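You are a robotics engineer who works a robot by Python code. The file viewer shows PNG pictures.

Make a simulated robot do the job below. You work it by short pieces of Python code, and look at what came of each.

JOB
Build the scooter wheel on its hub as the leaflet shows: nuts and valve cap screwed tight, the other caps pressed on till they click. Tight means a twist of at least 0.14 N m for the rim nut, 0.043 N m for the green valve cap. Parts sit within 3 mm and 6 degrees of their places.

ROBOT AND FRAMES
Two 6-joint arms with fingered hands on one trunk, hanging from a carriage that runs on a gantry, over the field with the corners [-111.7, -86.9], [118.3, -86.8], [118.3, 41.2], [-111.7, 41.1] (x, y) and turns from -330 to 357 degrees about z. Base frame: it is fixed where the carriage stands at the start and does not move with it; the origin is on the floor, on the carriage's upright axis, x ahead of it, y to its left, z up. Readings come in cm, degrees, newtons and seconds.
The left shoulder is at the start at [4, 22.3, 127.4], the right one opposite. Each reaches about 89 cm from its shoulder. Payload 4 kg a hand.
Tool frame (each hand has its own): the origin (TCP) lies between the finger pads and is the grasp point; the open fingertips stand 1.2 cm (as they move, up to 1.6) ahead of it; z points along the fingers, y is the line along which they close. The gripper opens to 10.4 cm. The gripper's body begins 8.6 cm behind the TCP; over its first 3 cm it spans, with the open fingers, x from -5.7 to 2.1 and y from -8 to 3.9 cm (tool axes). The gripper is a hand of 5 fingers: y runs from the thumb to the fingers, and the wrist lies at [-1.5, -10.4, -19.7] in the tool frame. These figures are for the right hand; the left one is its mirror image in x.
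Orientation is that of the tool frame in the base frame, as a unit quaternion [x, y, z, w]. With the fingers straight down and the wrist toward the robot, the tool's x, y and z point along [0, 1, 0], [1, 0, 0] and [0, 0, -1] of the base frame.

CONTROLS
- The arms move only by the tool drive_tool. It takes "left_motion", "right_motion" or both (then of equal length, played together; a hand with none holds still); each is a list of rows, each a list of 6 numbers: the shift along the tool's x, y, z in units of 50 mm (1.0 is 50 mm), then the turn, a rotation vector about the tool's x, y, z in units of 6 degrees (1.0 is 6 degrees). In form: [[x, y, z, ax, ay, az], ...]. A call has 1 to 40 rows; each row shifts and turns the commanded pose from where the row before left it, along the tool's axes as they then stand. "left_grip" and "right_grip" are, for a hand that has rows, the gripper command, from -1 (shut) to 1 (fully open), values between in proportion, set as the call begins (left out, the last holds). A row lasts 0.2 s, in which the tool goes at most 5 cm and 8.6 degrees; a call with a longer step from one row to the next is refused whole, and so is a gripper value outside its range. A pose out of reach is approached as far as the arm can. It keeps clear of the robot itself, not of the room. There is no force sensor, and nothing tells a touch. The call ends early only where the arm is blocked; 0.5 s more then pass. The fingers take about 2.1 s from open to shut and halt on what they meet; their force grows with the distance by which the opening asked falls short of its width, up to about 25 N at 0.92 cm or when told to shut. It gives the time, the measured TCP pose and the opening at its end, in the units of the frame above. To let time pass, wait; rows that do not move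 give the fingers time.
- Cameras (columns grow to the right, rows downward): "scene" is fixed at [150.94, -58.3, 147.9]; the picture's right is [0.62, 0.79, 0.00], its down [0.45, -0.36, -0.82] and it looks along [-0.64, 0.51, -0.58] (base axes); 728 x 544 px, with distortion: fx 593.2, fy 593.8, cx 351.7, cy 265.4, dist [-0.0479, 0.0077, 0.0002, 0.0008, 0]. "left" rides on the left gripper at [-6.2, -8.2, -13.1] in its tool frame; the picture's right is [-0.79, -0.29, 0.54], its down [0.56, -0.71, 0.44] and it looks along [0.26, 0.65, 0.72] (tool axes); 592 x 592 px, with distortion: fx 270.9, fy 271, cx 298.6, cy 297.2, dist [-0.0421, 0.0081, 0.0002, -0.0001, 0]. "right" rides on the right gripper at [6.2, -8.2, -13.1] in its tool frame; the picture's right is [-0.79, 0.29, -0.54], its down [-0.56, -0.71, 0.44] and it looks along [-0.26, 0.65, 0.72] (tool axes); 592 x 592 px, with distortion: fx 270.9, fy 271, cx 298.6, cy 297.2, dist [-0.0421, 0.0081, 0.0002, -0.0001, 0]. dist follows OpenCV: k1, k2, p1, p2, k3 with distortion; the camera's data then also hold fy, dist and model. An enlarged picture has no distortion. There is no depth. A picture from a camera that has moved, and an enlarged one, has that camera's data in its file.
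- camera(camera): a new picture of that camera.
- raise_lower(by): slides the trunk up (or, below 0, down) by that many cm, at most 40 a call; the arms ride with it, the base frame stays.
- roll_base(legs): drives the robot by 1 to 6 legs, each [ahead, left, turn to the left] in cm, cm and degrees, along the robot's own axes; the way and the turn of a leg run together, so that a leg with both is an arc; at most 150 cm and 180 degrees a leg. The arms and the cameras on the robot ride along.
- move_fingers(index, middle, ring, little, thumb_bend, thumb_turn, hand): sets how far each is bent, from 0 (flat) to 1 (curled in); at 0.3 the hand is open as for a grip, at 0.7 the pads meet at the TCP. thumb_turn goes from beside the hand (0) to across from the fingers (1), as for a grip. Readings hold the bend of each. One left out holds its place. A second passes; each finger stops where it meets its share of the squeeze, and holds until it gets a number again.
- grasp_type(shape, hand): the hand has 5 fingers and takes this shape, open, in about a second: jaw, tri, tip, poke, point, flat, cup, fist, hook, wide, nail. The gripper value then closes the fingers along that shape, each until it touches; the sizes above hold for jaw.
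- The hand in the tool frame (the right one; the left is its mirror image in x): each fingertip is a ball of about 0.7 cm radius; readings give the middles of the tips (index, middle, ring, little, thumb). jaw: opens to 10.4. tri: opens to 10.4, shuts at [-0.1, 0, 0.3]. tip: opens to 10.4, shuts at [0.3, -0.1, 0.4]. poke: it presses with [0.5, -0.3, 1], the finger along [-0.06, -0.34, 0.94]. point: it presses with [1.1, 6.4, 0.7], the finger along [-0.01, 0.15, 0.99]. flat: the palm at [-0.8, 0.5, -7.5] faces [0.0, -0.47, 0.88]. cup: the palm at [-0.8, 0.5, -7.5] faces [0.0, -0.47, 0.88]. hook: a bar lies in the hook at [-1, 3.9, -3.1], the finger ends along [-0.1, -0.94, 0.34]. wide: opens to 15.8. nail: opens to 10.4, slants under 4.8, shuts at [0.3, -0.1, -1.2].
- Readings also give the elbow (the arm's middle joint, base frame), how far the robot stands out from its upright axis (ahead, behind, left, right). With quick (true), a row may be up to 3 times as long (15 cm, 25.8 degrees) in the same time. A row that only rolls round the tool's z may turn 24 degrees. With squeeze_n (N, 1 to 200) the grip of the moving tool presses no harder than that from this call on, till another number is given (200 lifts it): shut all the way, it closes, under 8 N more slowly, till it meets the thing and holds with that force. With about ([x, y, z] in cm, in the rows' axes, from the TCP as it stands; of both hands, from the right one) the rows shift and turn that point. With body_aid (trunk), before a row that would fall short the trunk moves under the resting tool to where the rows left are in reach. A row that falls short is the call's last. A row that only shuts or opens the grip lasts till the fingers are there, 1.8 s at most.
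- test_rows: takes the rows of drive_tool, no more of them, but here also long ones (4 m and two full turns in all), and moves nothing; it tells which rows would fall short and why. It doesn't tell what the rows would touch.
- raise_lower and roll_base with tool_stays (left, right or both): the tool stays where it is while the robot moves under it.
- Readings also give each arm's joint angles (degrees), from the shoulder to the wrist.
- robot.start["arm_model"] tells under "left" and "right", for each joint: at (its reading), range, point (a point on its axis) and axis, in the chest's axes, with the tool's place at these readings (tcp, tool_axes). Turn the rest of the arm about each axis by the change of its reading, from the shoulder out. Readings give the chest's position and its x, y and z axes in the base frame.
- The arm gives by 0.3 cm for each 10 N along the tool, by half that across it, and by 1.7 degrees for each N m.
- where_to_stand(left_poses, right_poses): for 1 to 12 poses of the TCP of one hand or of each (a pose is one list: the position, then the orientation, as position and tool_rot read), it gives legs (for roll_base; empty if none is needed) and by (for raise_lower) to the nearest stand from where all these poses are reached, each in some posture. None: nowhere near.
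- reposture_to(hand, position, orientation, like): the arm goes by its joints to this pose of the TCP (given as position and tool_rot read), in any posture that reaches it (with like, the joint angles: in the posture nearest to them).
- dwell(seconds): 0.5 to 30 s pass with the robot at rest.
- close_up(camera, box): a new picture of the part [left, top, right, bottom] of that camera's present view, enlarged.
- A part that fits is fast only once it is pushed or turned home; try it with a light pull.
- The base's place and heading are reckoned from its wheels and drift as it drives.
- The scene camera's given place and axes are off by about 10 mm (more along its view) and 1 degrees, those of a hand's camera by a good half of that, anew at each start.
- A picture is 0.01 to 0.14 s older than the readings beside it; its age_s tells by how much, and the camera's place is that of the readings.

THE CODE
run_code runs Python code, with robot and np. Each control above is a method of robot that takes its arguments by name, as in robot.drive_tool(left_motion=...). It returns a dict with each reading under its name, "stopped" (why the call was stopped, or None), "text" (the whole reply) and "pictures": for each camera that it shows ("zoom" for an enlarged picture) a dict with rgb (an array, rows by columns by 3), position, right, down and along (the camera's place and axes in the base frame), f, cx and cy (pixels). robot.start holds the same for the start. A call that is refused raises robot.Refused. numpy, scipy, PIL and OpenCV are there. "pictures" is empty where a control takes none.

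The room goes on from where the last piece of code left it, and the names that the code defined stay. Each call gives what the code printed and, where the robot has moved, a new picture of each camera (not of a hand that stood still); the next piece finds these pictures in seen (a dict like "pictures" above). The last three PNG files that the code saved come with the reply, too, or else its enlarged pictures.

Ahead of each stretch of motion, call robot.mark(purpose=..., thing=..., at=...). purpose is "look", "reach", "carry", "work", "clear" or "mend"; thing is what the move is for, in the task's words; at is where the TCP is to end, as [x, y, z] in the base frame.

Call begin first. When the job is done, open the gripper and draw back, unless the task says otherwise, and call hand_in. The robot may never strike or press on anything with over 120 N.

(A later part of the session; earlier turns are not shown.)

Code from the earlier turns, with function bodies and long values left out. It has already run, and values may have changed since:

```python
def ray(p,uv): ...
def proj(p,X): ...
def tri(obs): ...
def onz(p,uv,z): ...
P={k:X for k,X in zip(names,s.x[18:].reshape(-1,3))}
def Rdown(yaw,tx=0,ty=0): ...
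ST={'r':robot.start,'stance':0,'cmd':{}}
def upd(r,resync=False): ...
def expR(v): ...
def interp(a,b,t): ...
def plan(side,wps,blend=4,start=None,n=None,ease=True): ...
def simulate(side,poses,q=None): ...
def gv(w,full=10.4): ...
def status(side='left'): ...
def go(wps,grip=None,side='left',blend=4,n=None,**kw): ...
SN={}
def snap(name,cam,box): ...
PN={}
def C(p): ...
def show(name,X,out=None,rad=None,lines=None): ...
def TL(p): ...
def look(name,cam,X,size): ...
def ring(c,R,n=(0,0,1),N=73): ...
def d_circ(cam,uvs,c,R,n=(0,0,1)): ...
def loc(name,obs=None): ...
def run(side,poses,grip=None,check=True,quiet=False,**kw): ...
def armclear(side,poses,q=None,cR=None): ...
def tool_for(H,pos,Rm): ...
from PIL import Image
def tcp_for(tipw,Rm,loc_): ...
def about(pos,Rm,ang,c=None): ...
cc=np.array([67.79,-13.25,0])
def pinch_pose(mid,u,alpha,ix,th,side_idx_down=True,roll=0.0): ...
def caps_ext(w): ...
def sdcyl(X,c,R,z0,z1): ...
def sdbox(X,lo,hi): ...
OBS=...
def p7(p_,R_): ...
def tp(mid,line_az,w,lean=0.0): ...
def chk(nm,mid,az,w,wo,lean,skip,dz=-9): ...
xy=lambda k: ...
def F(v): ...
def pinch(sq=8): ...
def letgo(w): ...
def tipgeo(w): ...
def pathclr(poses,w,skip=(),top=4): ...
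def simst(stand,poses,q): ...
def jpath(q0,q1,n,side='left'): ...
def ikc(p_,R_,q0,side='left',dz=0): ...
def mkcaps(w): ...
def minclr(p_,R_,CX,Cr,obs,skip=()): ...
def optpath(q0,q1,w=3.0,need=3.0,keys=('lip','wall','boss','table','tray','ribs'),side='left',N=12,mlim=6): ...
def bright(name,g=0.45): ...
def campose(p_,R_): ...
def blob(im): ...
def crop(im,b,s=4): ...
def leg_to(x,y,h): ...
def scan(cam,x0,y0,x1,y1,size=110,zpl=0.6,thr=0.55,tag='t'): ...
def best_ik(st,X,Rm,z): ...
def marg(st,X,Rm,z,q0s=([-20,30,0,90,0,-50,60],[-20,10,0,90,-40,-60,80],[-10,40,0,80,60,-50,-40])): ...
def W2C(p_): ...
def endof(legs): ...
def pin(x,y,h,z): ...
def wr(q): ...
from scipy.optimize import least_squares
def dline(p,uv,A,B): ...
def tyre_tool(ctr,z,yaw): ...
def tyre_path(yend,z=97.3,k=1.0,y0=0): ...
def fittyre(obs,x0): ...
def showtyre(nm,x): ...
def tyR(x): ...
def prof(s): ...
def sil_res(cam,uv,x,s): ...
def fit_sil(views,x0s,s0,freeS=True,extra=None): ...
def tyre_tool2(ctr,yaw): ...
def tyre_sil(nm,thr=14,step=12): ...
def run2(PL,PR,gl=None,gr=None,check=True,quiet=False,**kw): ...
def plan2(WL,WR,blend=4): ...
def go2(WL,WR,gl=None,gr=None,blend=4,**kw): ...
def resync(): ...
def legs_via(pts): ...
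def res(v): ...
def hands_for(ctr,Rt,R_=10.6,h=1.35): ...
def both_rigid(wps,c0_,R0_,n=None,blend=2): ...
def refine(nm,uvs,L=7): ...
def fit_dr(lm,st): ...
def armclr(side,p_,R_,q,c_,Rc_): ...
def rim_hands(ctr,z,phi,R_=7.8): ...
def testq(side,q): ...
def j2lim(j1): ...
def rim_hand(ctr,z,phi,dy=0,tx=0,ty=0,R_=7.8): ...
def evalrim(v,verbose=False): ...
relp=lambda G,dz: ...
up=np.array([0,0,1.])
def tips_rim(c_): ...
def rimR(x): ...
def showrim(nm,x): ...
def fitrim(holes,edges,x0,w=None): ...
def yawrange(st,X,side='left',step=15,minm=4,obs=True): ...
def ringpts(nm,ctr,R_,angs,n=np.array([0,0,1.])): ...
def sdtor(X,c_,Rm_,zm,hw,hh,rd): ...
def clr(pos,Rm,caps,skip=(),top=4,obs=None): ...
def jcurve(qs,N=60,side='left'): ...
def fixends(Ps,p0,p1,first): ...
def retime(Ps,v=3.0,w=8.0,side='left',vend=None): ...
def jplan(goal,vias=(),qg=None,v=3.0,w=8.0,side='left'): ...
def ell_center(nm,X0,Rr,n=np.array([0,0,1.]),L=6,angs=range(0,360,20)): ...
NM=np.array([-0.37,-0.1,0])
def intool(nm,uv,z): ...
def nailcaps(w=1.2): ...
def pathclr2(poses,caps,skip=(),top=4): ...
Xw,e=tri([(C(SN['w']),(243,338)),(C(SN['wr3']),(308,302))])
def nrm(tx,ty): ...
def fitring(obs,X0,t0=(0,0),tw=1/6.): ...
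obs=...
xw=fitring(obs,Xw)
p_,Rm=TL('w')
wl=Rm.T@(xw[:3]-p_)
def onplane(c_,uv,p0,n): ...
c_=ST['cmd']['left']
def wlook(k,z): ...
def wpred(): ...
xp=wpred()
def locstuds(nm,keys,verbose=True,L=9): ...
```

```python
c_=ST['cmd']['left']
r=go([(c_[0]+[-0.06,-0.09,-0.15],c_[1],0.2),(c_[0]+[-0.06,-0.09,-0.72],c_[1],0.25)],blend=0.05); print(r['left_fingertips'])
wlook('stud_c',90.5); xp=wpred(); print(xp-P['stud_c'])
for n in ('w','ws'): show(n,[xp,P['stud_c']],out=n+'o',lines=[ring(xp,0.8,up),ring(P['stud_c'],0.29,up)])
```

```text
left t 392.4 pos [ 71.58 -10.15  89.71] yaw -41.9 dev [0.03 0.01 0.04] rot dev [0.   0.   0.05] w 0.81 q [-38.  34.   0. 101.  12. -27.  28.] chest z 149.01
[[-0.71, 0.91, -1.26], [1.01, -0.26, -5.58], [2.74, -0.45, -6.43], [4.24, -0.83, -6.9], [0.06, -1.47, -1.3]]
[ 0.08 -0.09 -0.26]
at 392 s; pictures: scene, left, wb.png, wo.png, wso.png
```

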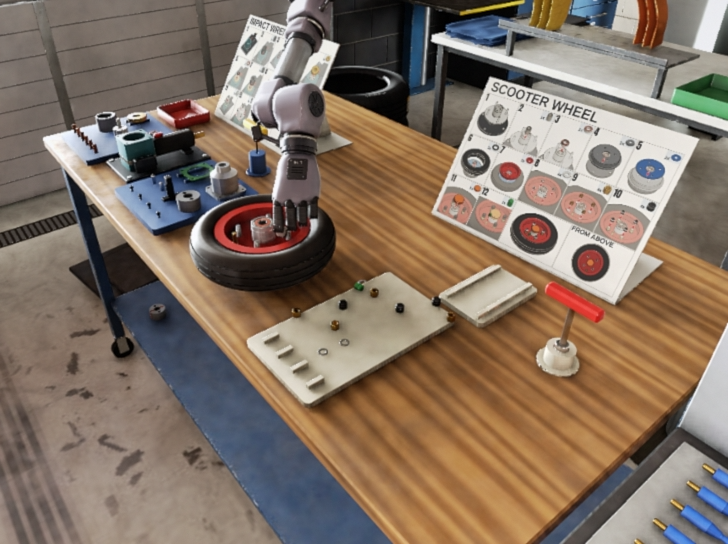

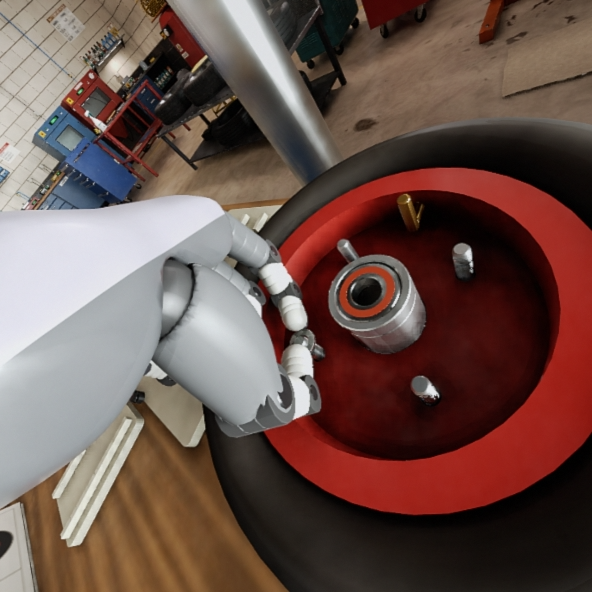

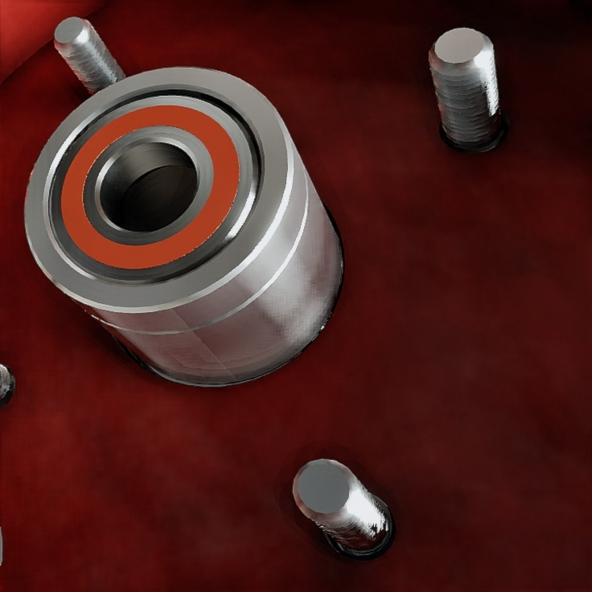

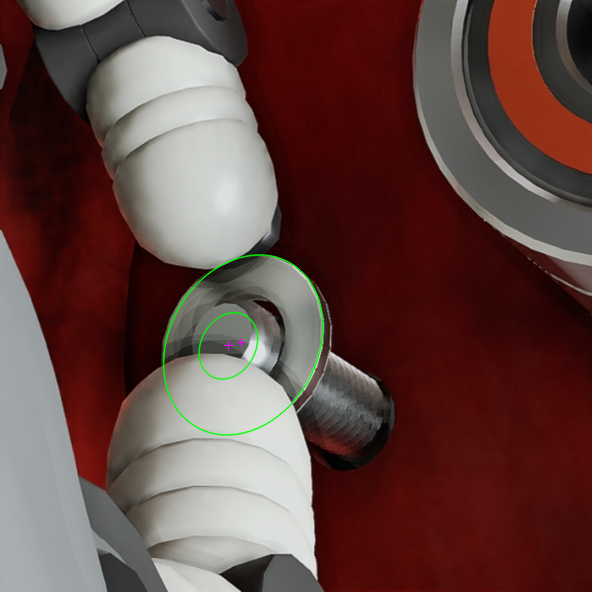

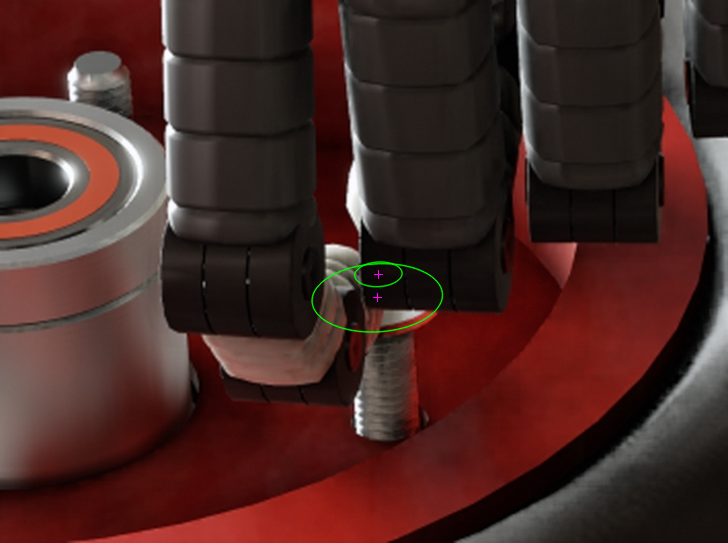

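```python
robot.mark(purpose='clear',thing='washer',at=F(ST['cmd']['left'][0]+[0,0,3]))
letgo(2.0); print(ST['r']['left_fingertips'])
snap('w','left',[265,290,355,380])
for nm,uvs in (('pr',[(253,10),(270,180),(290,340)]),('pl',[(545,590),(400,455),(260,290)])):
    for uv in uvs: print(nm,onz(C(SN[nm]),uv,83.05).round(2))
for nm,uvs in (('pr',[(236,10),(250,130),(268,280)]),('pl',[(560,590),(420,452),(275,290)])):
    for uv in uvs: print(nm,'bottom',onz(C(SN[nm]),uv,82.05).round(2))
print(ell_center('pl',P['wash2']+[0,0,0.02],0.8),ell_center('pr',P['wash2']+[0,0,0.02],0.8))
```

```text
[[-0.67, 1.6, -1.19], [0.97, -0.44, -4.84], [2.62, -0.68, -5.62], [4.2, -1.07, -6.24], [-0.06, -1.81, -1.35]]
pr [84.28  0.07 83.05]
pr [84.07 -4.2  83.05]
pr [84.03 -7.71 83.05]
pl [84.15  1.27 83.05]
pl [84.62 -3.87 83.05]
pl [ 84.27 -11.76  83.05]
pr bottom [84.32  0.16 82.05]
pr bottom [84.27 -3.03 82.05]
pr bottom [84.24 -6.57 82.05]
pl bottom [84.28  1.58 82.05]
pl bottom [84.5  -3.54 82.05]
pl bottom [ 84.25 -11.62  82.05]
(array([83.09, -2.6 , 82.2 ]), np.float64(0.35079640994820216)) (array([83.07, -2.43, 82.2 ]), np.float64(0.23151418923967004))
at 394 s; pictures: scene, left, w.png
```

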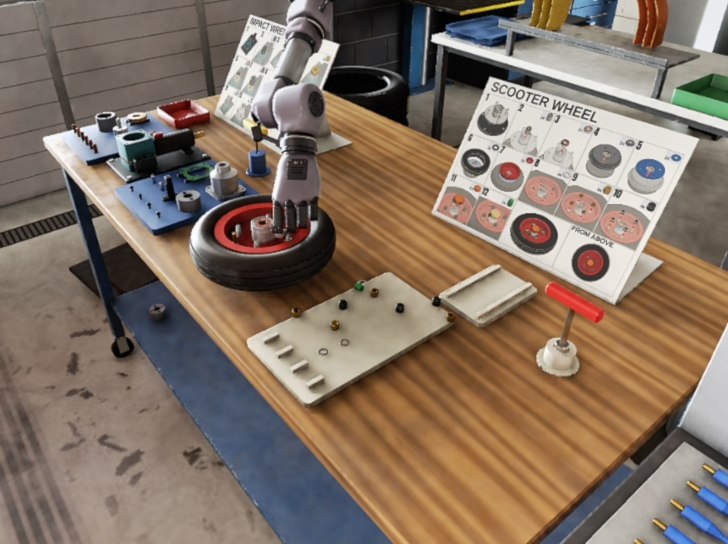

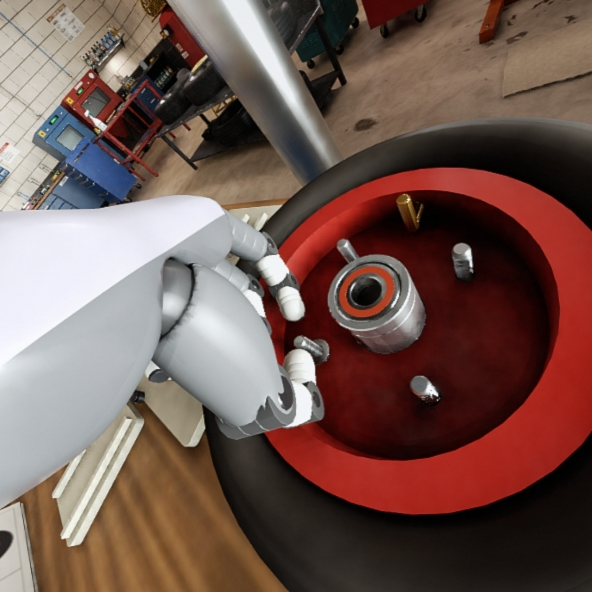

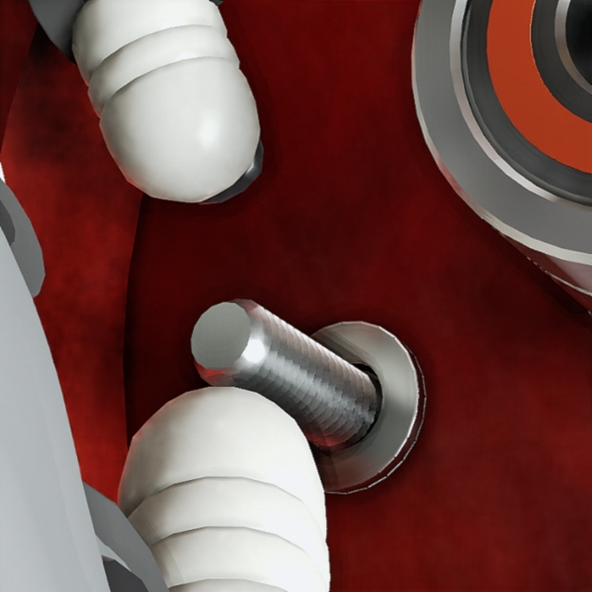

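```python
def nailcaps(w=1.0):
    ip=lambda a,b: np.interp(w,[0.8,2.8],[a,b])
    idx=[((-0.75,ip(0.91,2.0),-1.27),0.72),((-0.87,ip(2.44,3.5),-1.59),0.8),((-1.0,ip(4.06,4.7),-3.6),0.9),((-1.2,3,-7.9),1.1)]
    th=[((0,-ip(1.47,2.2),-1.3),0.78),((0,-ip(3.55,4.2),-1.98),0.92),((0,-4.6,-5),1.3),((0,-4.5,-8.9),1.4)]
    out=[c_ for c_ in caps_ext(w) if c_[0] not in ('idx','th')]
    for nm,f in (('idx',idx),('th',th)):
        for (a,ra),(b,rb) in zip(f,f[1:]):
            for t in np.linspace(0,1,7): out.append((nm,np.array(a)*(1-t)+np.array(b)*t,ra*(1-t)+rb*t))
    return out
OBS['tray']=('b',(84.25,-27.6,82),(101.3,2.4,83.05)); OBS['web']=('c',cc[:2].copy(),7.0,85,88.33)
w2=np.array([83.07,-2.44,82.2])
for y in (90,94,97,100,104):
    R_=Rdown(y); g=np.r_[w2[:2],81.5]-R_@NM; print(y,clr(g,R_,nailcaps(2.7),skip=('table',)),ikc(g,R_,[-10,10,0,70,-60,-70,140])[0].round())
R_=Rdown(98); g=W2C(np.r_[w2[:2],81.9]-R_@NM); c_=ST['cmd']['left']
P_=plan('left',[(c_[0]+[0,0,3.2],c_[1],1.5),(np.r_[g[:2]+[-2,0],93],Rdown(40),3,8.4),(g+[0,0,4.5],R_,3,8.4),(g+[0,0,1.2],R_,1.6)],blend=2.5)
print(len(P_),simulate('left',P_),pathclr2(P_,nailcaps(2.7)),armclear('left',P_))
```

```text
90 [(-0.86, 'tyre', 'body'), (-0.12, 'tray', 'idx'), (0.87, 'green', 'th'), (3.1, 'rlip', 'body')] [ 14.  22.   0.  35.  -7. -75. 132.]
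94 [(-0.76, 'tyre', 'body'), (0.13, 'tray', 'idx'), (0.68, 'green', 'th'), (3.33, 'rlip', 'body')] [ 17.  22.   0.  32.  -6. -75. 134.]
97 [(-0.67, 'tyre', 'body'), (0.22, 'tray', 'th'), (0.53, 'green', 'th'), (3.43, 'rlip', 'body')] [ 19.  22.   0.  28.  -5. -75. 136.]
100 [(-0.57, 'tyre', 'body'), (0.02, 'tray', 'th'), (0.37, 'green', 'th'), (3.39, 'cap1', 'th')] [ 22.  22.   0.  24.  -4. -74. 137.]
104 [(-0.43, 'tyre', 'body'), (-0.22, 'tray', 'th'), (0.16, 'green', 'th'), (3.19, 'cap1', 'th')] [ 28.  22.   0.  12.  -5. -70. 140.]
22 {'ok': True, 'margin': np.float64(23.8), 'jump': np.float64(11.8), 'elbow_z': 118, 'q': array([ 15.,  23.,   0.,  38.,  -3., -82., 136.])} [(0.23, 'tyre', 'body'), (0.55, 'green', 'th'), (0.93, 'studc', 'th'), (0.97, 'rlip', 'idx')] {'leaf1': 27.7, 'leaf2': 16.4, 'yellow': 19.0, 'silver': 23.3, 'T': 24.7, 'low': 88.6}
at 394 s; pictures: none, as the robot has not moved
```

```python
look('tmp','scene',np.array([97.76,-18.6,89.45]),220); ct=C(SN['tmp'])
pr_=np.array([97.76-0.08,-29.25,90.93]); Rr_=Rdown(90)
im=Image.open('tso2.png').crop((0,60,340,420)).resize((1020,1080),Image.LANCZOS); im.save('heel.png')
for uv in [(275,262),(230,274),(180,272),(130,262),(95,248),(70,232),(30,243)]:
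    print(uv,[ (Rr_.T@(onplane(ct,uv,pr_+Rr_@[x,0,0],Rr_[:,0])-pr_)).round(1).tolist() for x in (-5.7,-4.5)])
```

```text
(275, 262) [[-5.7, 2.2, -7.5], [-4.5, 3.0, -6.2]]
(230, 274) [[-5.7, 0.3, -8.0], [-4.5, 1.0, -6.7]]
(180, 272) [[-5.7, -1.8, -9.2], [-4.5, -1.1, -8.0]]
(130, 262) [[-5.7, -3.7, -10.7], [-4.5, -3.1, -9.5]]
(95, 248) [[-5.7, -5.0, -12.0], [-4.5, -4.4, -10.9]]
(70, 232) [[-5.7, -5.8, -13.1], [-4.5, -5.2, -12.0]]
(30, 243) [[-5.7, -7.3, -13.4], [-4.5, -6.7, -12.3]]
at 394 s; pictures: tmp.png, heel.png
```

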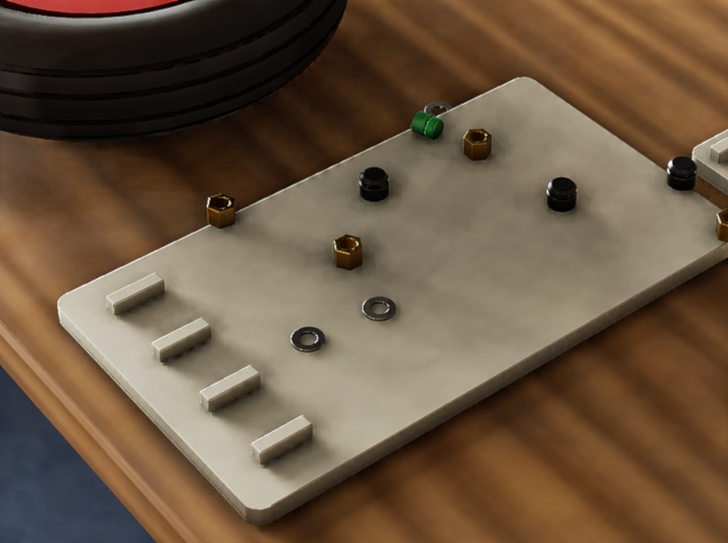

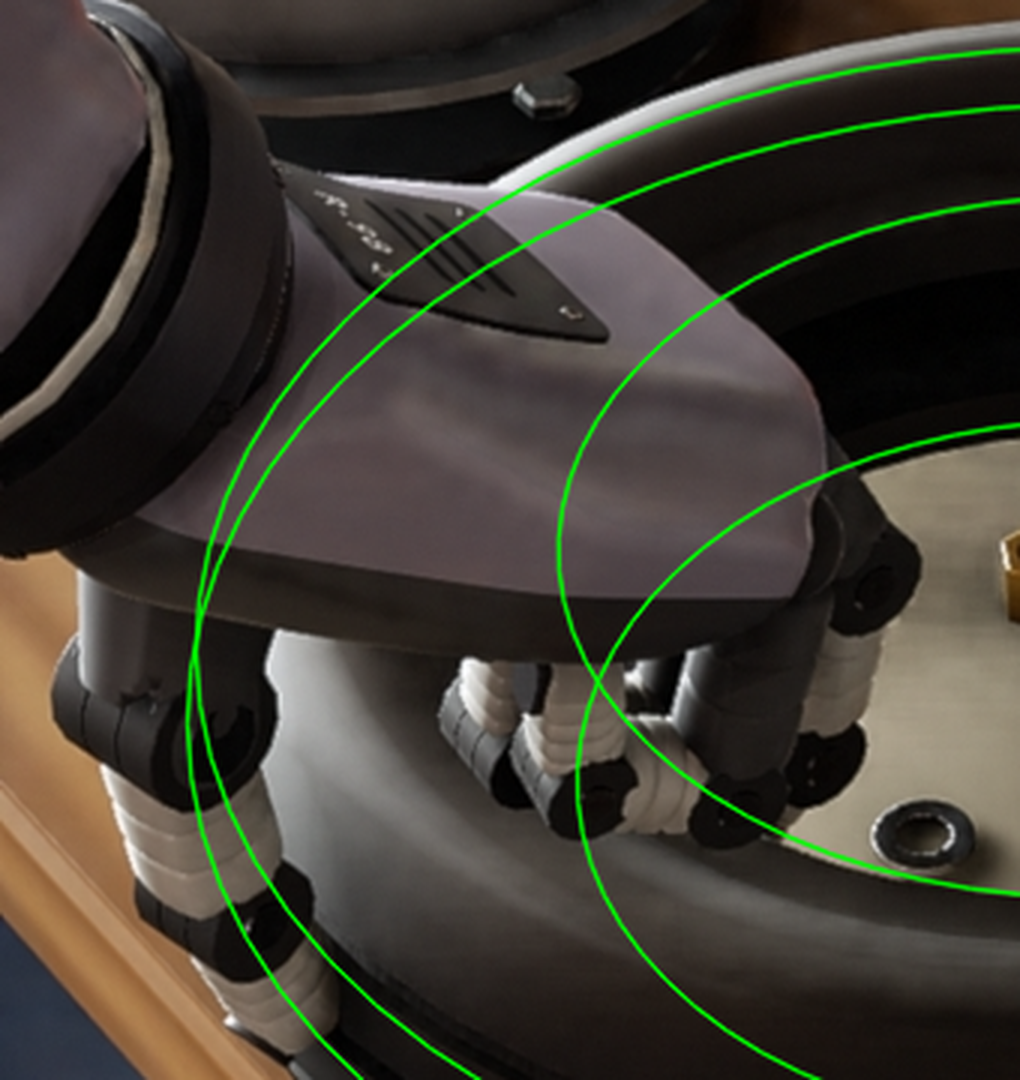

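```python
_ce=caps_ext
def caps_ext(w):
    c_=[x for x in _ce(w) if x[0]!='body']
    for t in np.linspace(0,0.55,4): c_.append(('body',np.array([1.5,-10.4,-19.7])*(1-t)+t*np.array([1.5,-3,-10]),4.6 if t<0.3 else 3.8))
    for p_ in [(4.9,2.2,-8.3),(4.9,0.3,-8.8),(4.7,-1.6,-9.7),(4.4,-3.5,-11.1),(4,-5,-12.4),(2,1,-8.3),(2,-1.5,-9.6),(2,-3.5,-10.6),(-1,1,-8.3),(-1,-1.5,-9.6),(-1,-3.5,-10.6)]: c_.append(('palm',np.array(p_),1.0))
    return c_
R_=Rdown(97); g=W2C(np.r_[w2[:2],81.9]-R_@NM); c_=ST['cmd']['left']
print(clr(g-[0,0,0.4],R_,nailcaps(2.7),skip=('table',)))
P_=plan('left',[(c_[0]+[0,0,3.0],c_[1],1.5),(g+[0,0,10.0],R_,3,8.4)],blend=2.0)
print(len(P_),simulate('left',P_),pathclr2(P_,nailcaps(2.7)))
robot.mark(purpose='reach',thing='washer',at=F(g))
r=run('left',P_,grip=gv(2.7),squeeze_n=5)
r=upd(robot.raise_lower(by=-6)); resync(); status('left'); print(r['left_fingertips'])
snap('w','left',[230,240,390,400]); look('ws','scene',w2+[0,0,2.5],100)
p_,Rm=TL('w'); show('w',[w2],lines=[ring(w2,0.8,up)],out='wo')
```

```text
[(0.1, 'tyre', 'palm'), (0.24, 'tray', 'th'), (0.55, 'green', 'th'), (3.57, 'cap1', 'th')]
20 {'ok': True, 'margin': np.float64(12.7), 'jump': np.float64(11.6), 'elbow_z': 118, 'q': array([   3.,   30.,    0.,   70.,    6., -102.,  136.])} [(0.93, 'studc', 'th'), (0.97, 'rlip', 'idx'), (1.51, 'tyre', 'th'), (2.14, 'boss', 'idx')]
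left t 398.4 pos [82.7  -2.27 92.  ] yaw 96.9 dev [0.03 0.11 0.1 ] rot dev [ 0.01 -0.11 -0.12] w 2.62 q [   2.   30.    0.   70.    6. -102.  136.] chest z 149.01
left t 399.7 pos [82.77 -2.39 85.9 ] yaw 96.9 dev [ 0.11 -0.03 -0.11] rot dev [-0.01 -0.14 -0.15] w 2.62 q [   2.   30.    0.   70.    6. -102.  136.] chest z 143.14
[[-0.81, 1.99, -1.23], [1.01, -0.42, -4.72], [2.68, -0.71, -5.49], [4.2, -1.07, -6.24], [-0.03, -2.2, -1.33]]
at 400 s; pictures: scene, right, left, w.png, ws.png, wo.png
```

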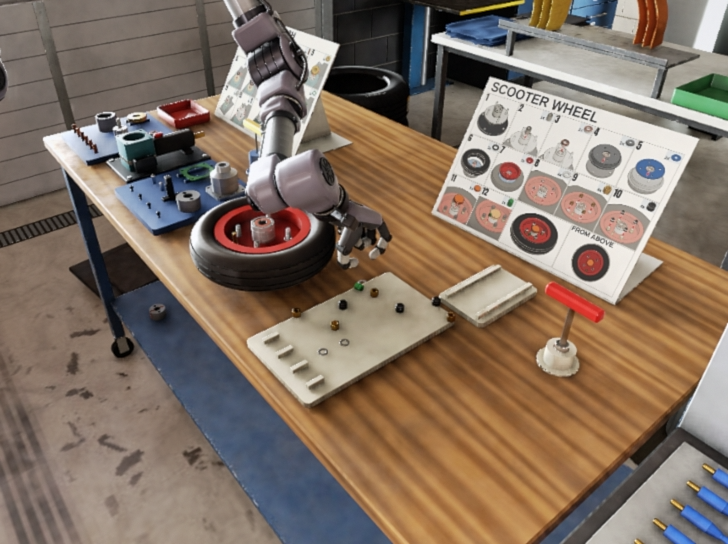

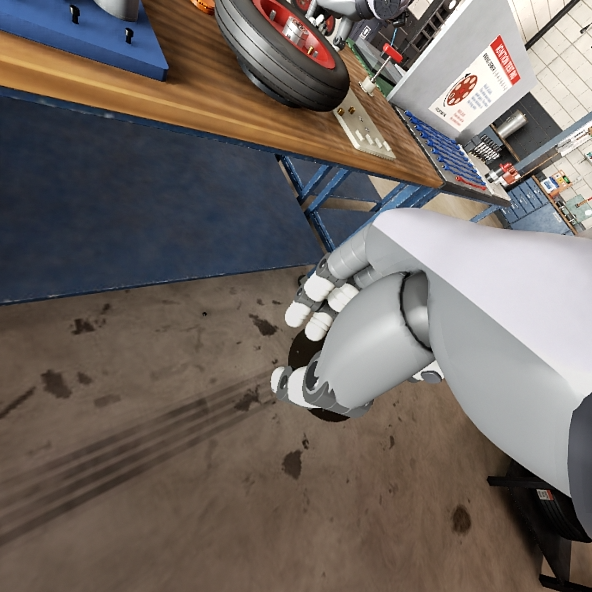

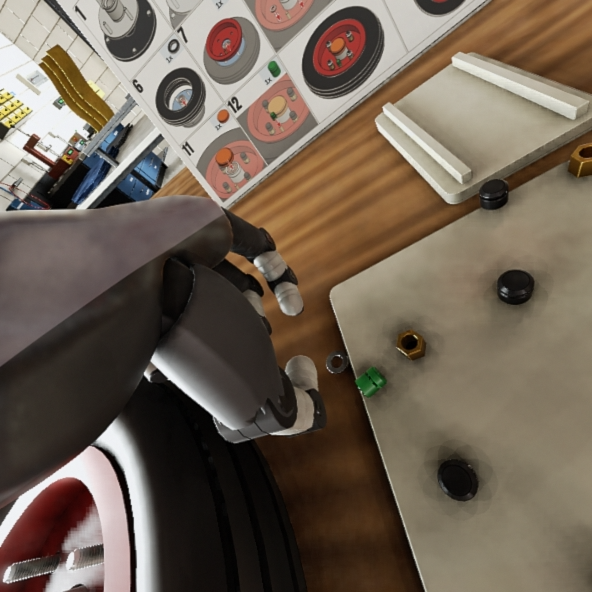

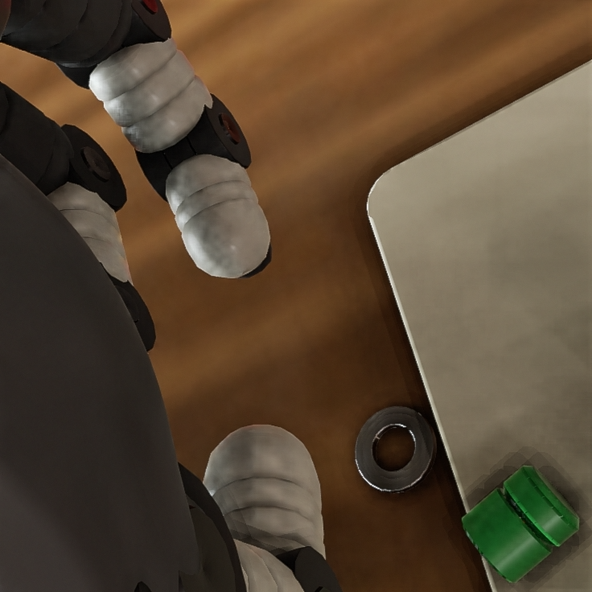

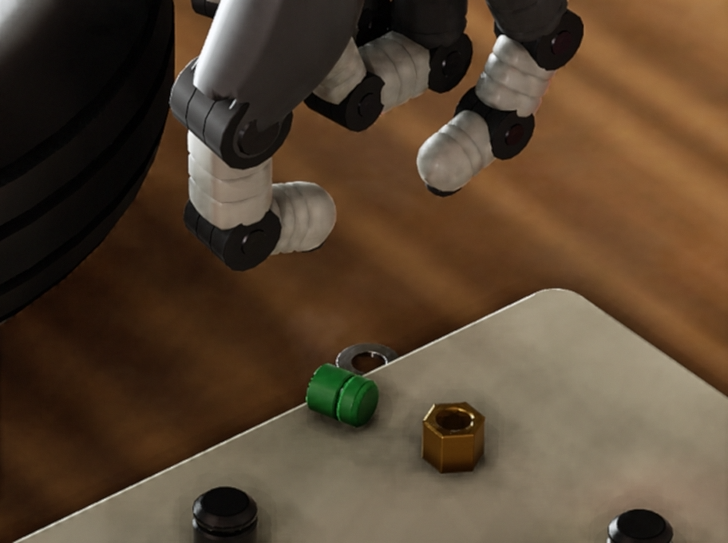

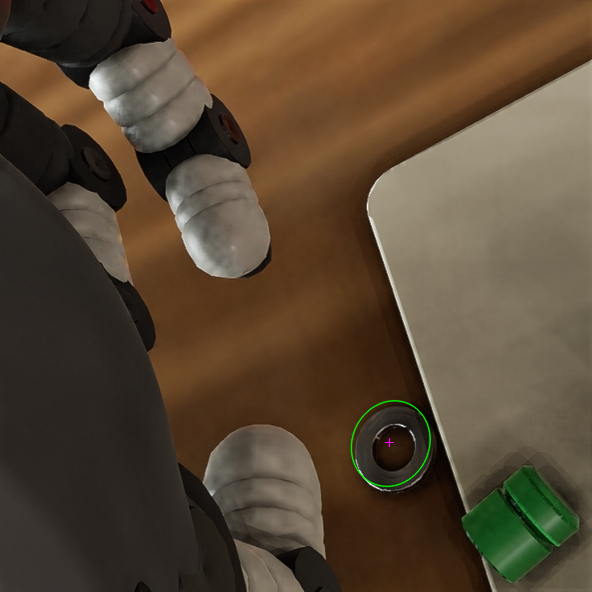

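```python
X=onz(C(SN['w']),(393.5,447),82.2); print(X, [onz(C(SN['w']),uv,83.05).round(2) for uv in ((368,210),(440,430),(492,590))],[onz(C(SN['w']),uv,83.67).round(2) for uv in ((463,519),(511,582),(523,465),(579,525))])
snap('gr','left',[340,320,440,410])
r=go([(g+[0,0,1.5],R_,1.2),(g,R_,0.7)],blend=1); print(r['left_fingertips'])
snap('w','left',[250,270,360,400]); look('ws','scene',w2+[0,0,1],70)
```

```text
[83.12 -2.56 82.2 ] [array([84.34,  1.9 , 83.05]), array([84.32, -2.99, 83.05]), array([84.31, -5.72, 83.05])] [array([84.41, -4.75, 83.67]), array([84.81, -5.87, 83.67]), array([85.6 , -4.32, 83.67]), array([86.06, -5.46, 83.67])]
left t 401.2 pos [82.64 -2.34 82.  ] yaw 97.0 dev [-0.03  0.04  0.1 ] rot dev [ 0.01 -0.11 -0.  ] w 2.62 q [  7.  27.   0.  58.   2. -94. 136.] chest z 143.14
[[-0.81, 1.99, -1.23], [1.01, -0.42, -4.72], [2.68, -0.71, -5.49], [4.2, -1.07, -6.24], [-0.03, -2.2, -1.33]]
at 401 s; pictures: scene, left, gr.png, w.png, ws.png
```

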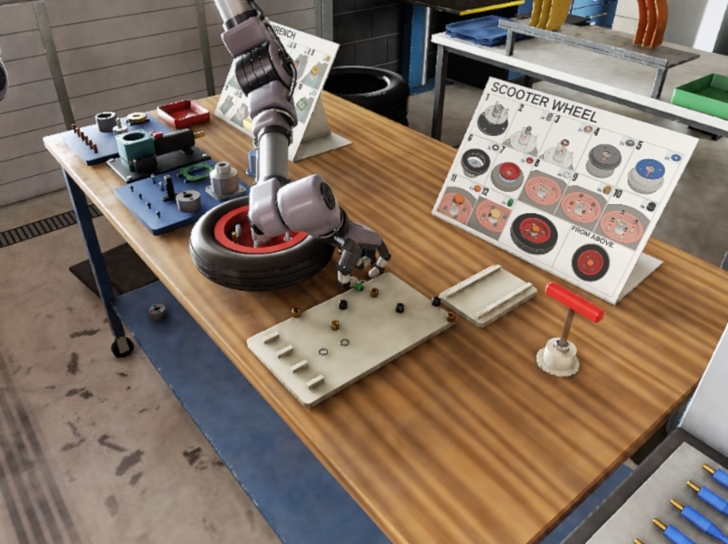

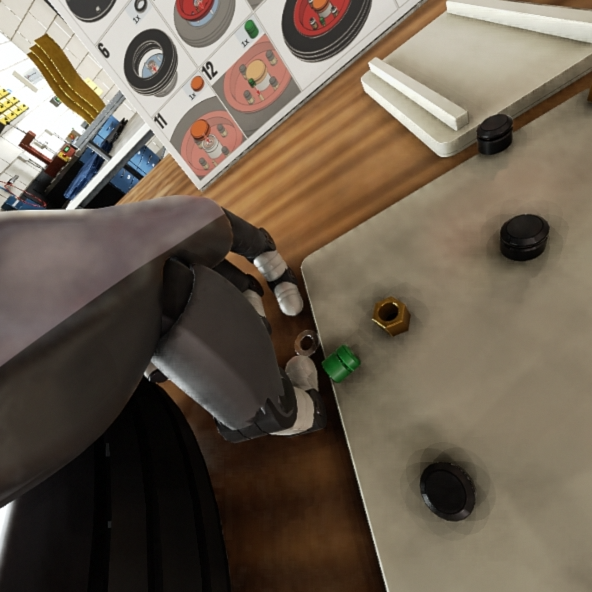

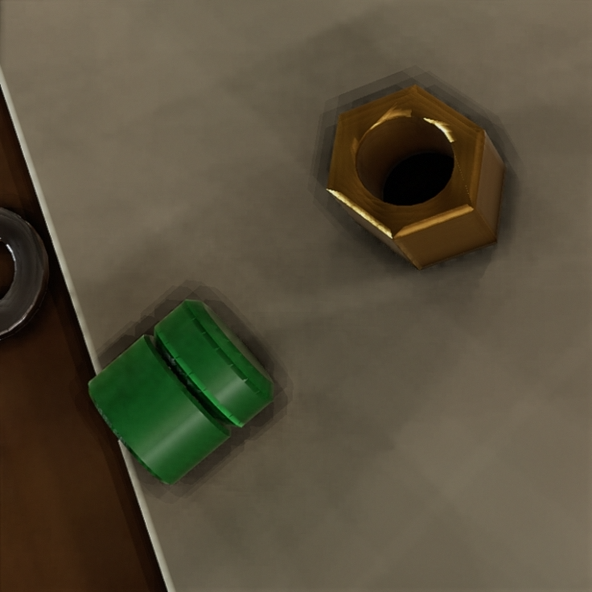

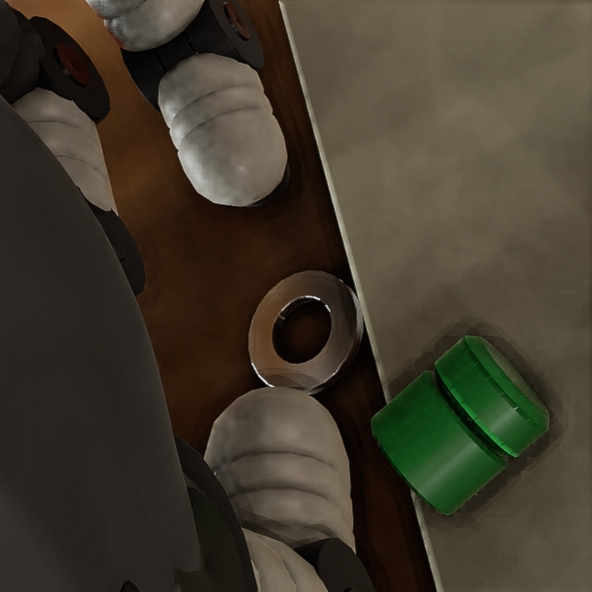

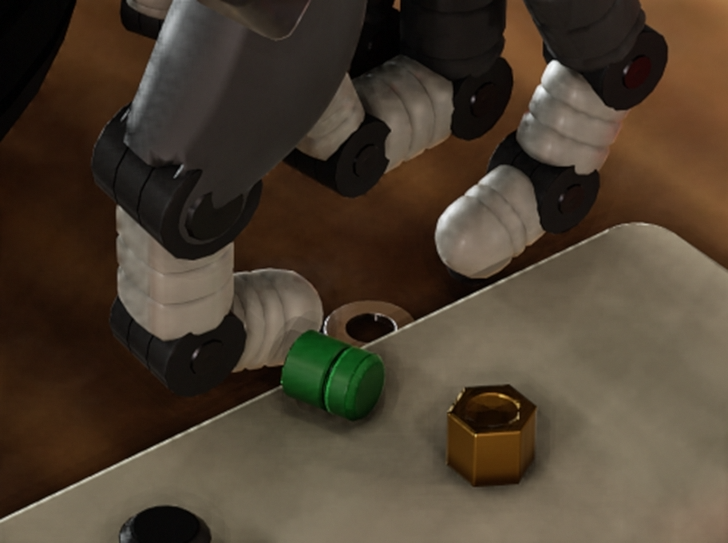

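```python
snap('gr2','left',[310,285,420,395])
def nailpick(uv,zs,nm='w',xtol=1.0):
    wt=intool(nm,uv,zs+0.15); c_=ST['cmd']['left']; d=c_[1]@np.r_[(wt[0]-NM[0])*xtol,wt[1]-NM[1],0]; print(wt,d)
    r=go([(np.r_[(c_[0]+d)[:2],zs-0.70],c_[1],0.25)])
    pinch(5); c_=ST['cmd']['left']
    robot.mark(purpose='carry',thing='washer',at=F(AT))
    r=run('left',[(c_[0]+[0,0,0.8*k],c_[1]) for k in (1,2,3,4)]); print(r['left_fingertips'])
AT=np.r_[P['stud_b'][:2],89.7]
nailpick((302.5,329),82.05,xtol=0.6)
snap('w','left',[265,290,355,380]); look('ws','scene',w2+[0,0,3],70)
```

```text
[-0.4  -0.28 -0.23] [ 0.04 -0.17  0.  ]
left t 402.1 pos [82.73 -2.4  81.51] yaw 97.0 dev [0.02 0.15 0.16] rot dev [ 0.01 -0.11 -0.  ] w 2.67 q [  7.  26.   0.  56.   1. -93. 135.] chest z 143.14
left t 402.8 pos [82.76 -2.44 81.48] yaw 97.0 dev [0.05 0.11 0.13] rot dev [ 0.01 -0.11 -0.  ] w 1.67 q [  7.  26.   0.  56.   1. -93. 135.] chest z 143.14
tips [-0.74, 1.23, -1.11] [-0.07, -1.56, -1.32]
left t 404.1 pos [82.69 -2.58 84.39] yaw 97.0 dev [-0.02 -0.03 -0.16] rot dev [ 0.01 -0.11 -0.  ] w 0.87 q [  4.  28.   0.  65.   4. -99. 136.] chest z 143.14
[[-0.66, 0.84, -1.19], [1.01, -0.36, -5.5], [2.63, -0.73, -6.21], [4.22, -1.0, -6.69], [-0.04, -1.43, -1.25]]
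at 404 s; pictures: scene, left, gr2.png, w.png, ws.png
```

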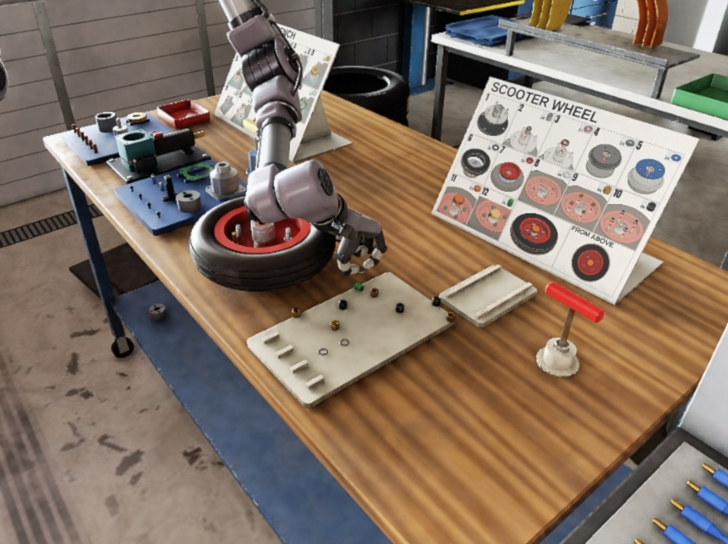

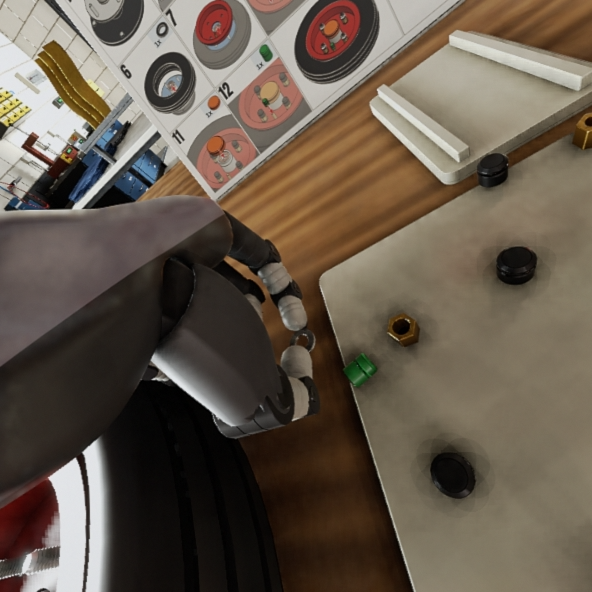

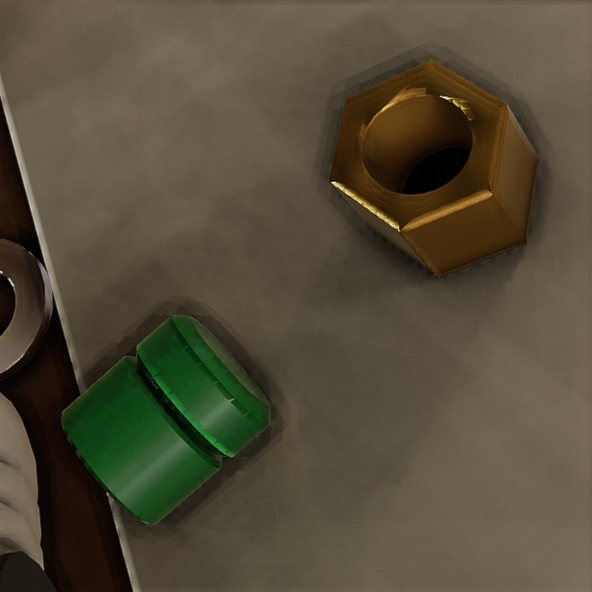

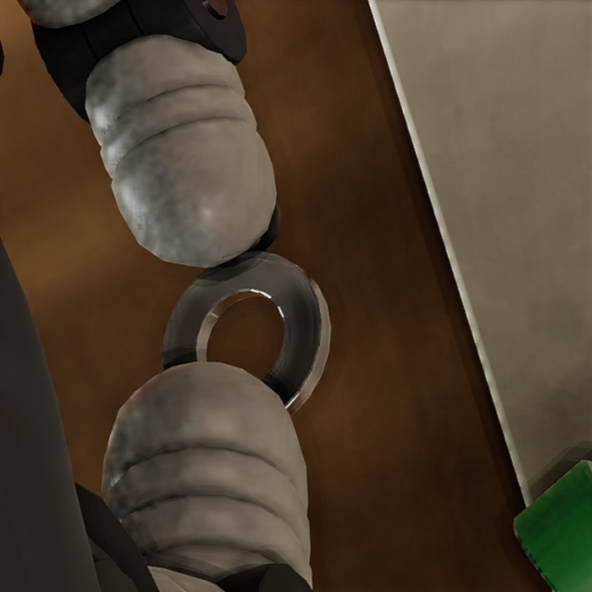

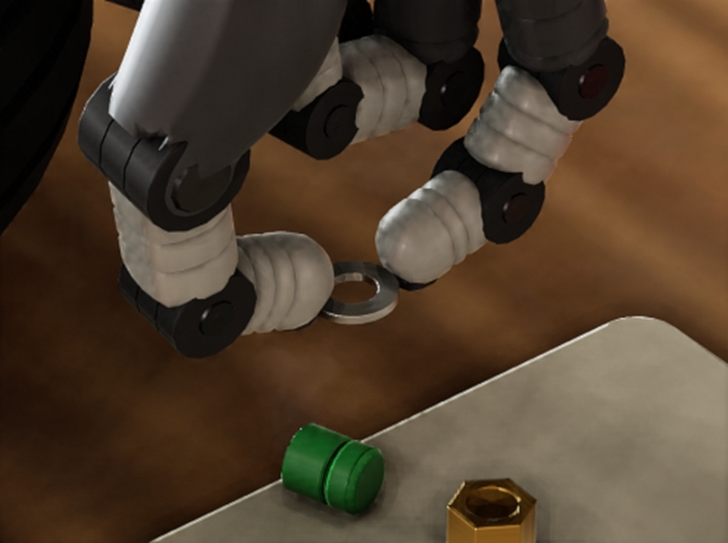

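```python
Xw,e=tri([(C(SN['w']),(241,337)),(C(SN['ws']),(355,288))]); p_,Rm=TL('w'); wl2=Rm.T@(Xw-p_); print(e,wl2,wl)
X=onz(C(SN['w']),(241,337),p_[2]+0.6); print(Rm.T@(X-p_)); wl=Rm.T@(X-p_)
def carryplan(k,yaw,zh=91.1,up_first=True,w=8.0,tx=0):
    R_=Rdown(yaw,tx); hv=W2C(np.r_[P[k][:2],zh]-R_@wl); c_=ST['cmd']['left']
    W_=[(np.r_[c_[0][:2],92.6],interp(c_,(hv,R_),0.15)[1],2.2,w),(hv+[0,0,2.0],R_,2.5,w),(hv,R_,0.7)]
    P_=plan('left',W_,blend=2.5); s=simulate('left',P_); print(len(P_),s,pathclr2(P_[:-2],nailcaps(0.8)),armclear('left',P_),clr(hv-[0,0,0.9],R_,nailcaps(0.8),skip=('stud'+k[-1],)),clr(hv-[0,0,0.9],R_,nailcaps(2.0),skip=('stud'+k[-1],),top=2)); return P_
for y in (45,55): P_=carryplan('stud_b',y)
```

```text
[0.02, 0.02] [-0.4  -0.39 -0.81] [-0.28 -0.31 -0.58]
[-0.3  -0.27 -0.6 ]
15 {'ok': True, 'margin': np.float64(4.4), 'jump': np.float64(7.2), 'elbow_z': 112, 'q': array([-28.,   7.,   0., 115., -31., -91.,  98.])} [(0.83, 'tyre', 'lit'), (1.61, 'studb', 'th'), (1.85, 'boss', 'idx'), (2.04, 'rlip', 'th')] {'leaf1': 28.7, 'leaf2': 15.6, 'yellow': 9.1, 'silver': 14.6, 'T': 25.3, 'low': 91.1} [(0.49, 'rlip', 'th'), (0.93, 'tyre', 'ring'), (1.57, 'boss', 'idx'), (1.79, 'web', 'th')] [(0.32, 'rlip', 'th'), (0.93, 'tyre', 'ring')]
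15 {'ok': True, 'margin': np.float64(3.0), 'jump': np.float64(6.9), 'elbow_z': 111, 'q': array([-25.,   6.,   0., 113., -30., -98., 105.])} [(0.82, 'tyre', 'lit'), (1.61, 'studb', 'th'), (1.93, 'boss', 'th'), (2.13, 'rlip', 'idx')] {'leaf1': 28.7, 'leaf2': 16.6, 'yellow': 8.5, 'silver': 14.2, 'T': 25.3, 'low': 91.1} [(0.76, 'rlip', 'mid'), (0.85, 'tyre', 'ring'), (1.79, 'boss', 'idx'), (1.79, 'web', 'th')] [(0.57, 'rlip', 'idx'), (0.85, 'tyre', 'ring')]
at 404 s; pictures: none, as the robot has not moved
```

```python
def carryplan(k,yaw,zh=91.1,fr=0.15,w=8.0,tx=0,zt=92.6):
    R_=Rdown(yaw,tx); hv=W2C(np.r_[P[k][:2],zh]-R_@wl); c_=ST['cmd']['left']
    W_=[(np.r_[c_[0][:2],zt],interp(c_,(hv,R_),fr)[1],2.2,w),(hv+[0,0,2.0],R_,2.5,w),(hv,R_,0.7)]
    P_=plan('left',W_,blend=2.5); s=simulate('left',P_); print(len(P_),s,pathclr2(P_[:-2],nailcaps(0.8)),clr(hv-[0,0,0.9],R_,nailcaps(0.8),skip=('stud'+k[-1],)),clr(hv-[0,0,0.9],R_,nailcaps(2.0),skip=('stud'+k[-1],),top=2)); return P_
P_=carryplan('stud_b',52,fr=0.5)
r=run('left',P_); print(r['left_fingertips'])
snap('w','left',[265,290,355,380]); Xw=np.r_[P['stud_b'][:2],91]; look('ws','scene',Xw,50); snap('wb','left',[310,230,540,460])
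```

```text
15 {'ok': True, 'margin': np.float64(9.3), 'jump': np.float64(7.5), 'elbow_z': 111, 'q': array([-26.,   6.,   0., 113., -30., -96., 102.])} [(0.92, 'tyre', 'lit'), (1.61, 'studb', 'th'), (1.98, 'boss', 'th'), (2.18, 'rlip', 'th')] [(0.76, 'rlip', 'th'), (0.87, 'tyre', 'ring'), (1.73, 'boss', 'idx'), (1.79, 'web', 'th')] [(0.59, 'rlip', 'th'), (0.87, 'tyre', 'ring')]
left t 407.6 pos [64.43 -9.63 90.7 ] yaw 52.2 dev [-0.05 -0.01  0.2 ] rot dev [-0.04 -0.11  0.19] w 0.83 q [-26.   6.   0. 114. -30. -96. 103.] chest z 143.14
[[-0.66, 0.84, -1.19], [0.98, -0.3, -5.64], [2.68, -0.51, -6.45], [4.21, -0.77, -6.8], [-0.04, -1.43, -1.25]]
at 408 s; pictures: scene, left, w.png, ws.png, wb.png
```

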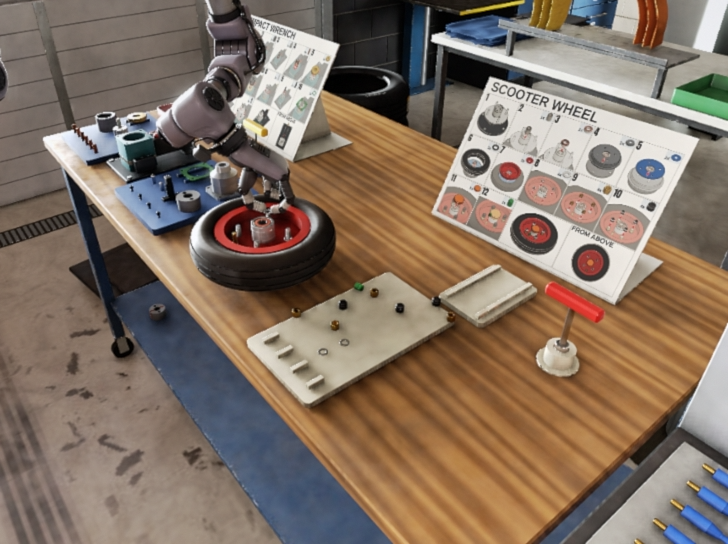

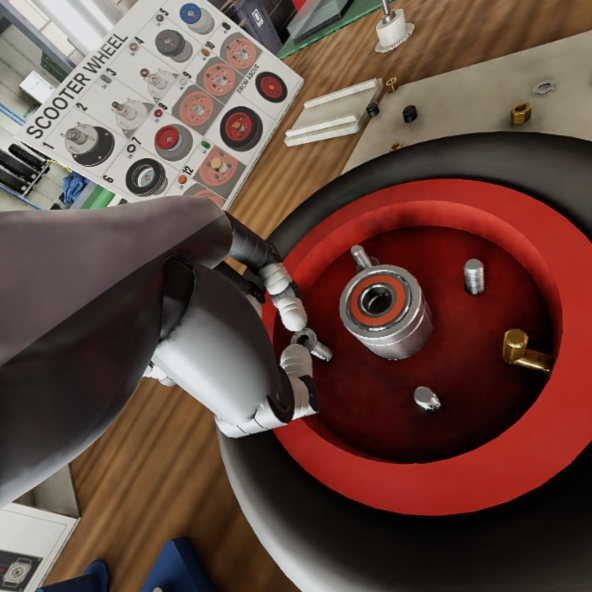

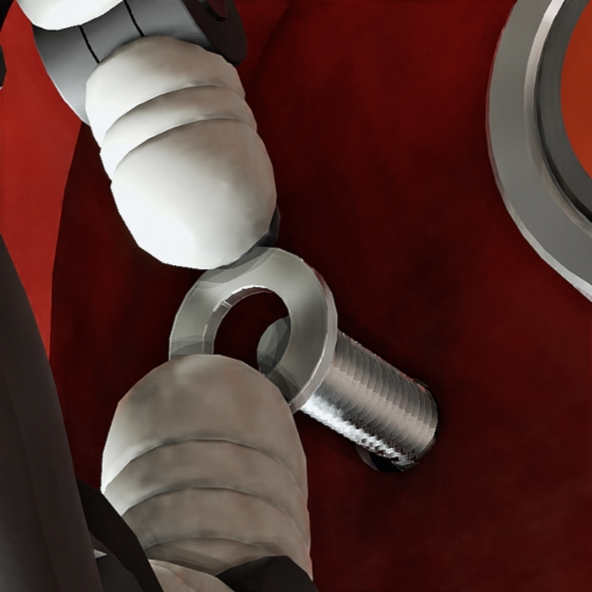

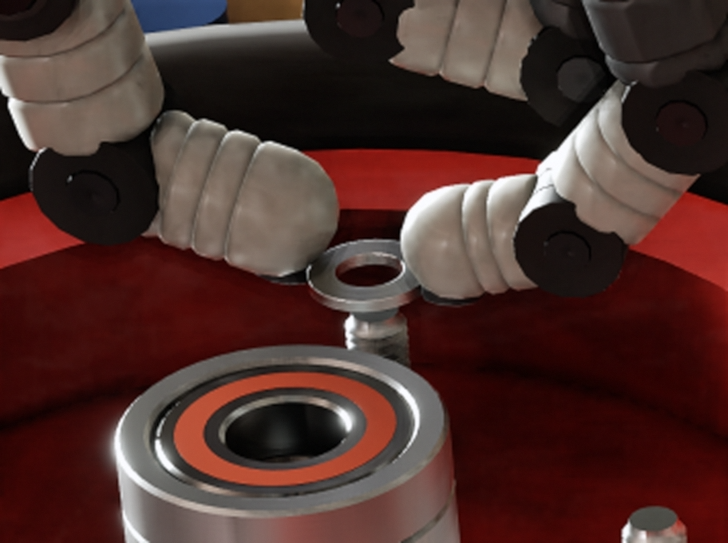

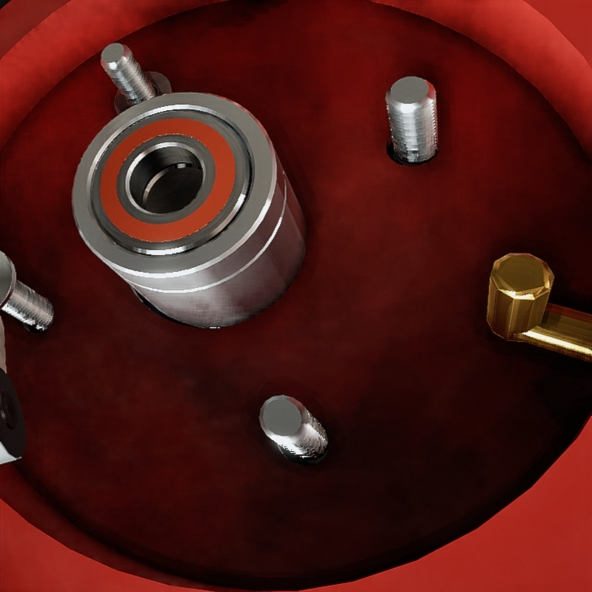

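```python
loc('wb',[(P['stud_c'],(113,52)),(P['stud_d'],(409,91)),(P['stud_a'],(282,416))])
print(proj(C(SN['ws']),P['stud_c']),proj(C(SN['ws']),P['stud_b']),proj(C(SN['w']),P['stud_b']))
obs=[('w',(0.8,0),[(169,350),(183,300),(218,265),(262,247),(300,258),(324,290),(328,330),(315,375)]),('w',(0.43,0),[(203,345),(216,308),(250,286),(276,293),(290,322),(283,360)]),
     ('ws',(0.43,0),[(336,271),(350,257),(375,252),(400,260),(404,272),(385,284),(360,287)]),('ws',(0.8,0),[(308,275),(330,248),(370,239),(335,297),(375,300),(410,288)])]
Xw,e=tri([(C(SN['w']),(247,331)),(C(SN['ws']),(370,269))]); print(Xw-P['stud_b'],e)
xw=fitring(obs,Xw); print(xw[:3]-P['stud_b']); p_,Rm=TL('w'); print(Rm.T@(xw[:3]-p_),p_-ST['cmd']['left'][0])
for n in ('w','ws'): show(n,[xw[:3],P['stud_b']],out=n+'o',lines=[ring(xw[:3],0.8,nrm(*xw[3:])),ring(xw[:3],0.43,nrm(*xw[3:])),ring(P['stud_b'],0.29,up)])
```

```text
loc [-0.01  0.08 -0.08 -0.01  0.04  0.02] res px [-0.   1.8  0.3  0.1 -0.3 -0.9]
[[654.18 520.52]] [[377.21 311.13]] [[288.54 347.29]]
[-0.07  0.    0.6 ] [0.02, 0.02]
ring [64.46 -9.98 91.15  1.07 -0.77] [-0.  1. -2.  0. -0. -0. -1.  0.  2.  2.  2.  1. -1.  2.  1.  0. -0. -1.  1.  1.  2.  0.  1. -1.  0.  0. -2.  0. -0.]
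[-0.1   0.02  0.57]
[-0.37 -0.31 -0.62] [-0.12  0.1   0.03]
at 408 s; pictures: wo.png, wso.png
```

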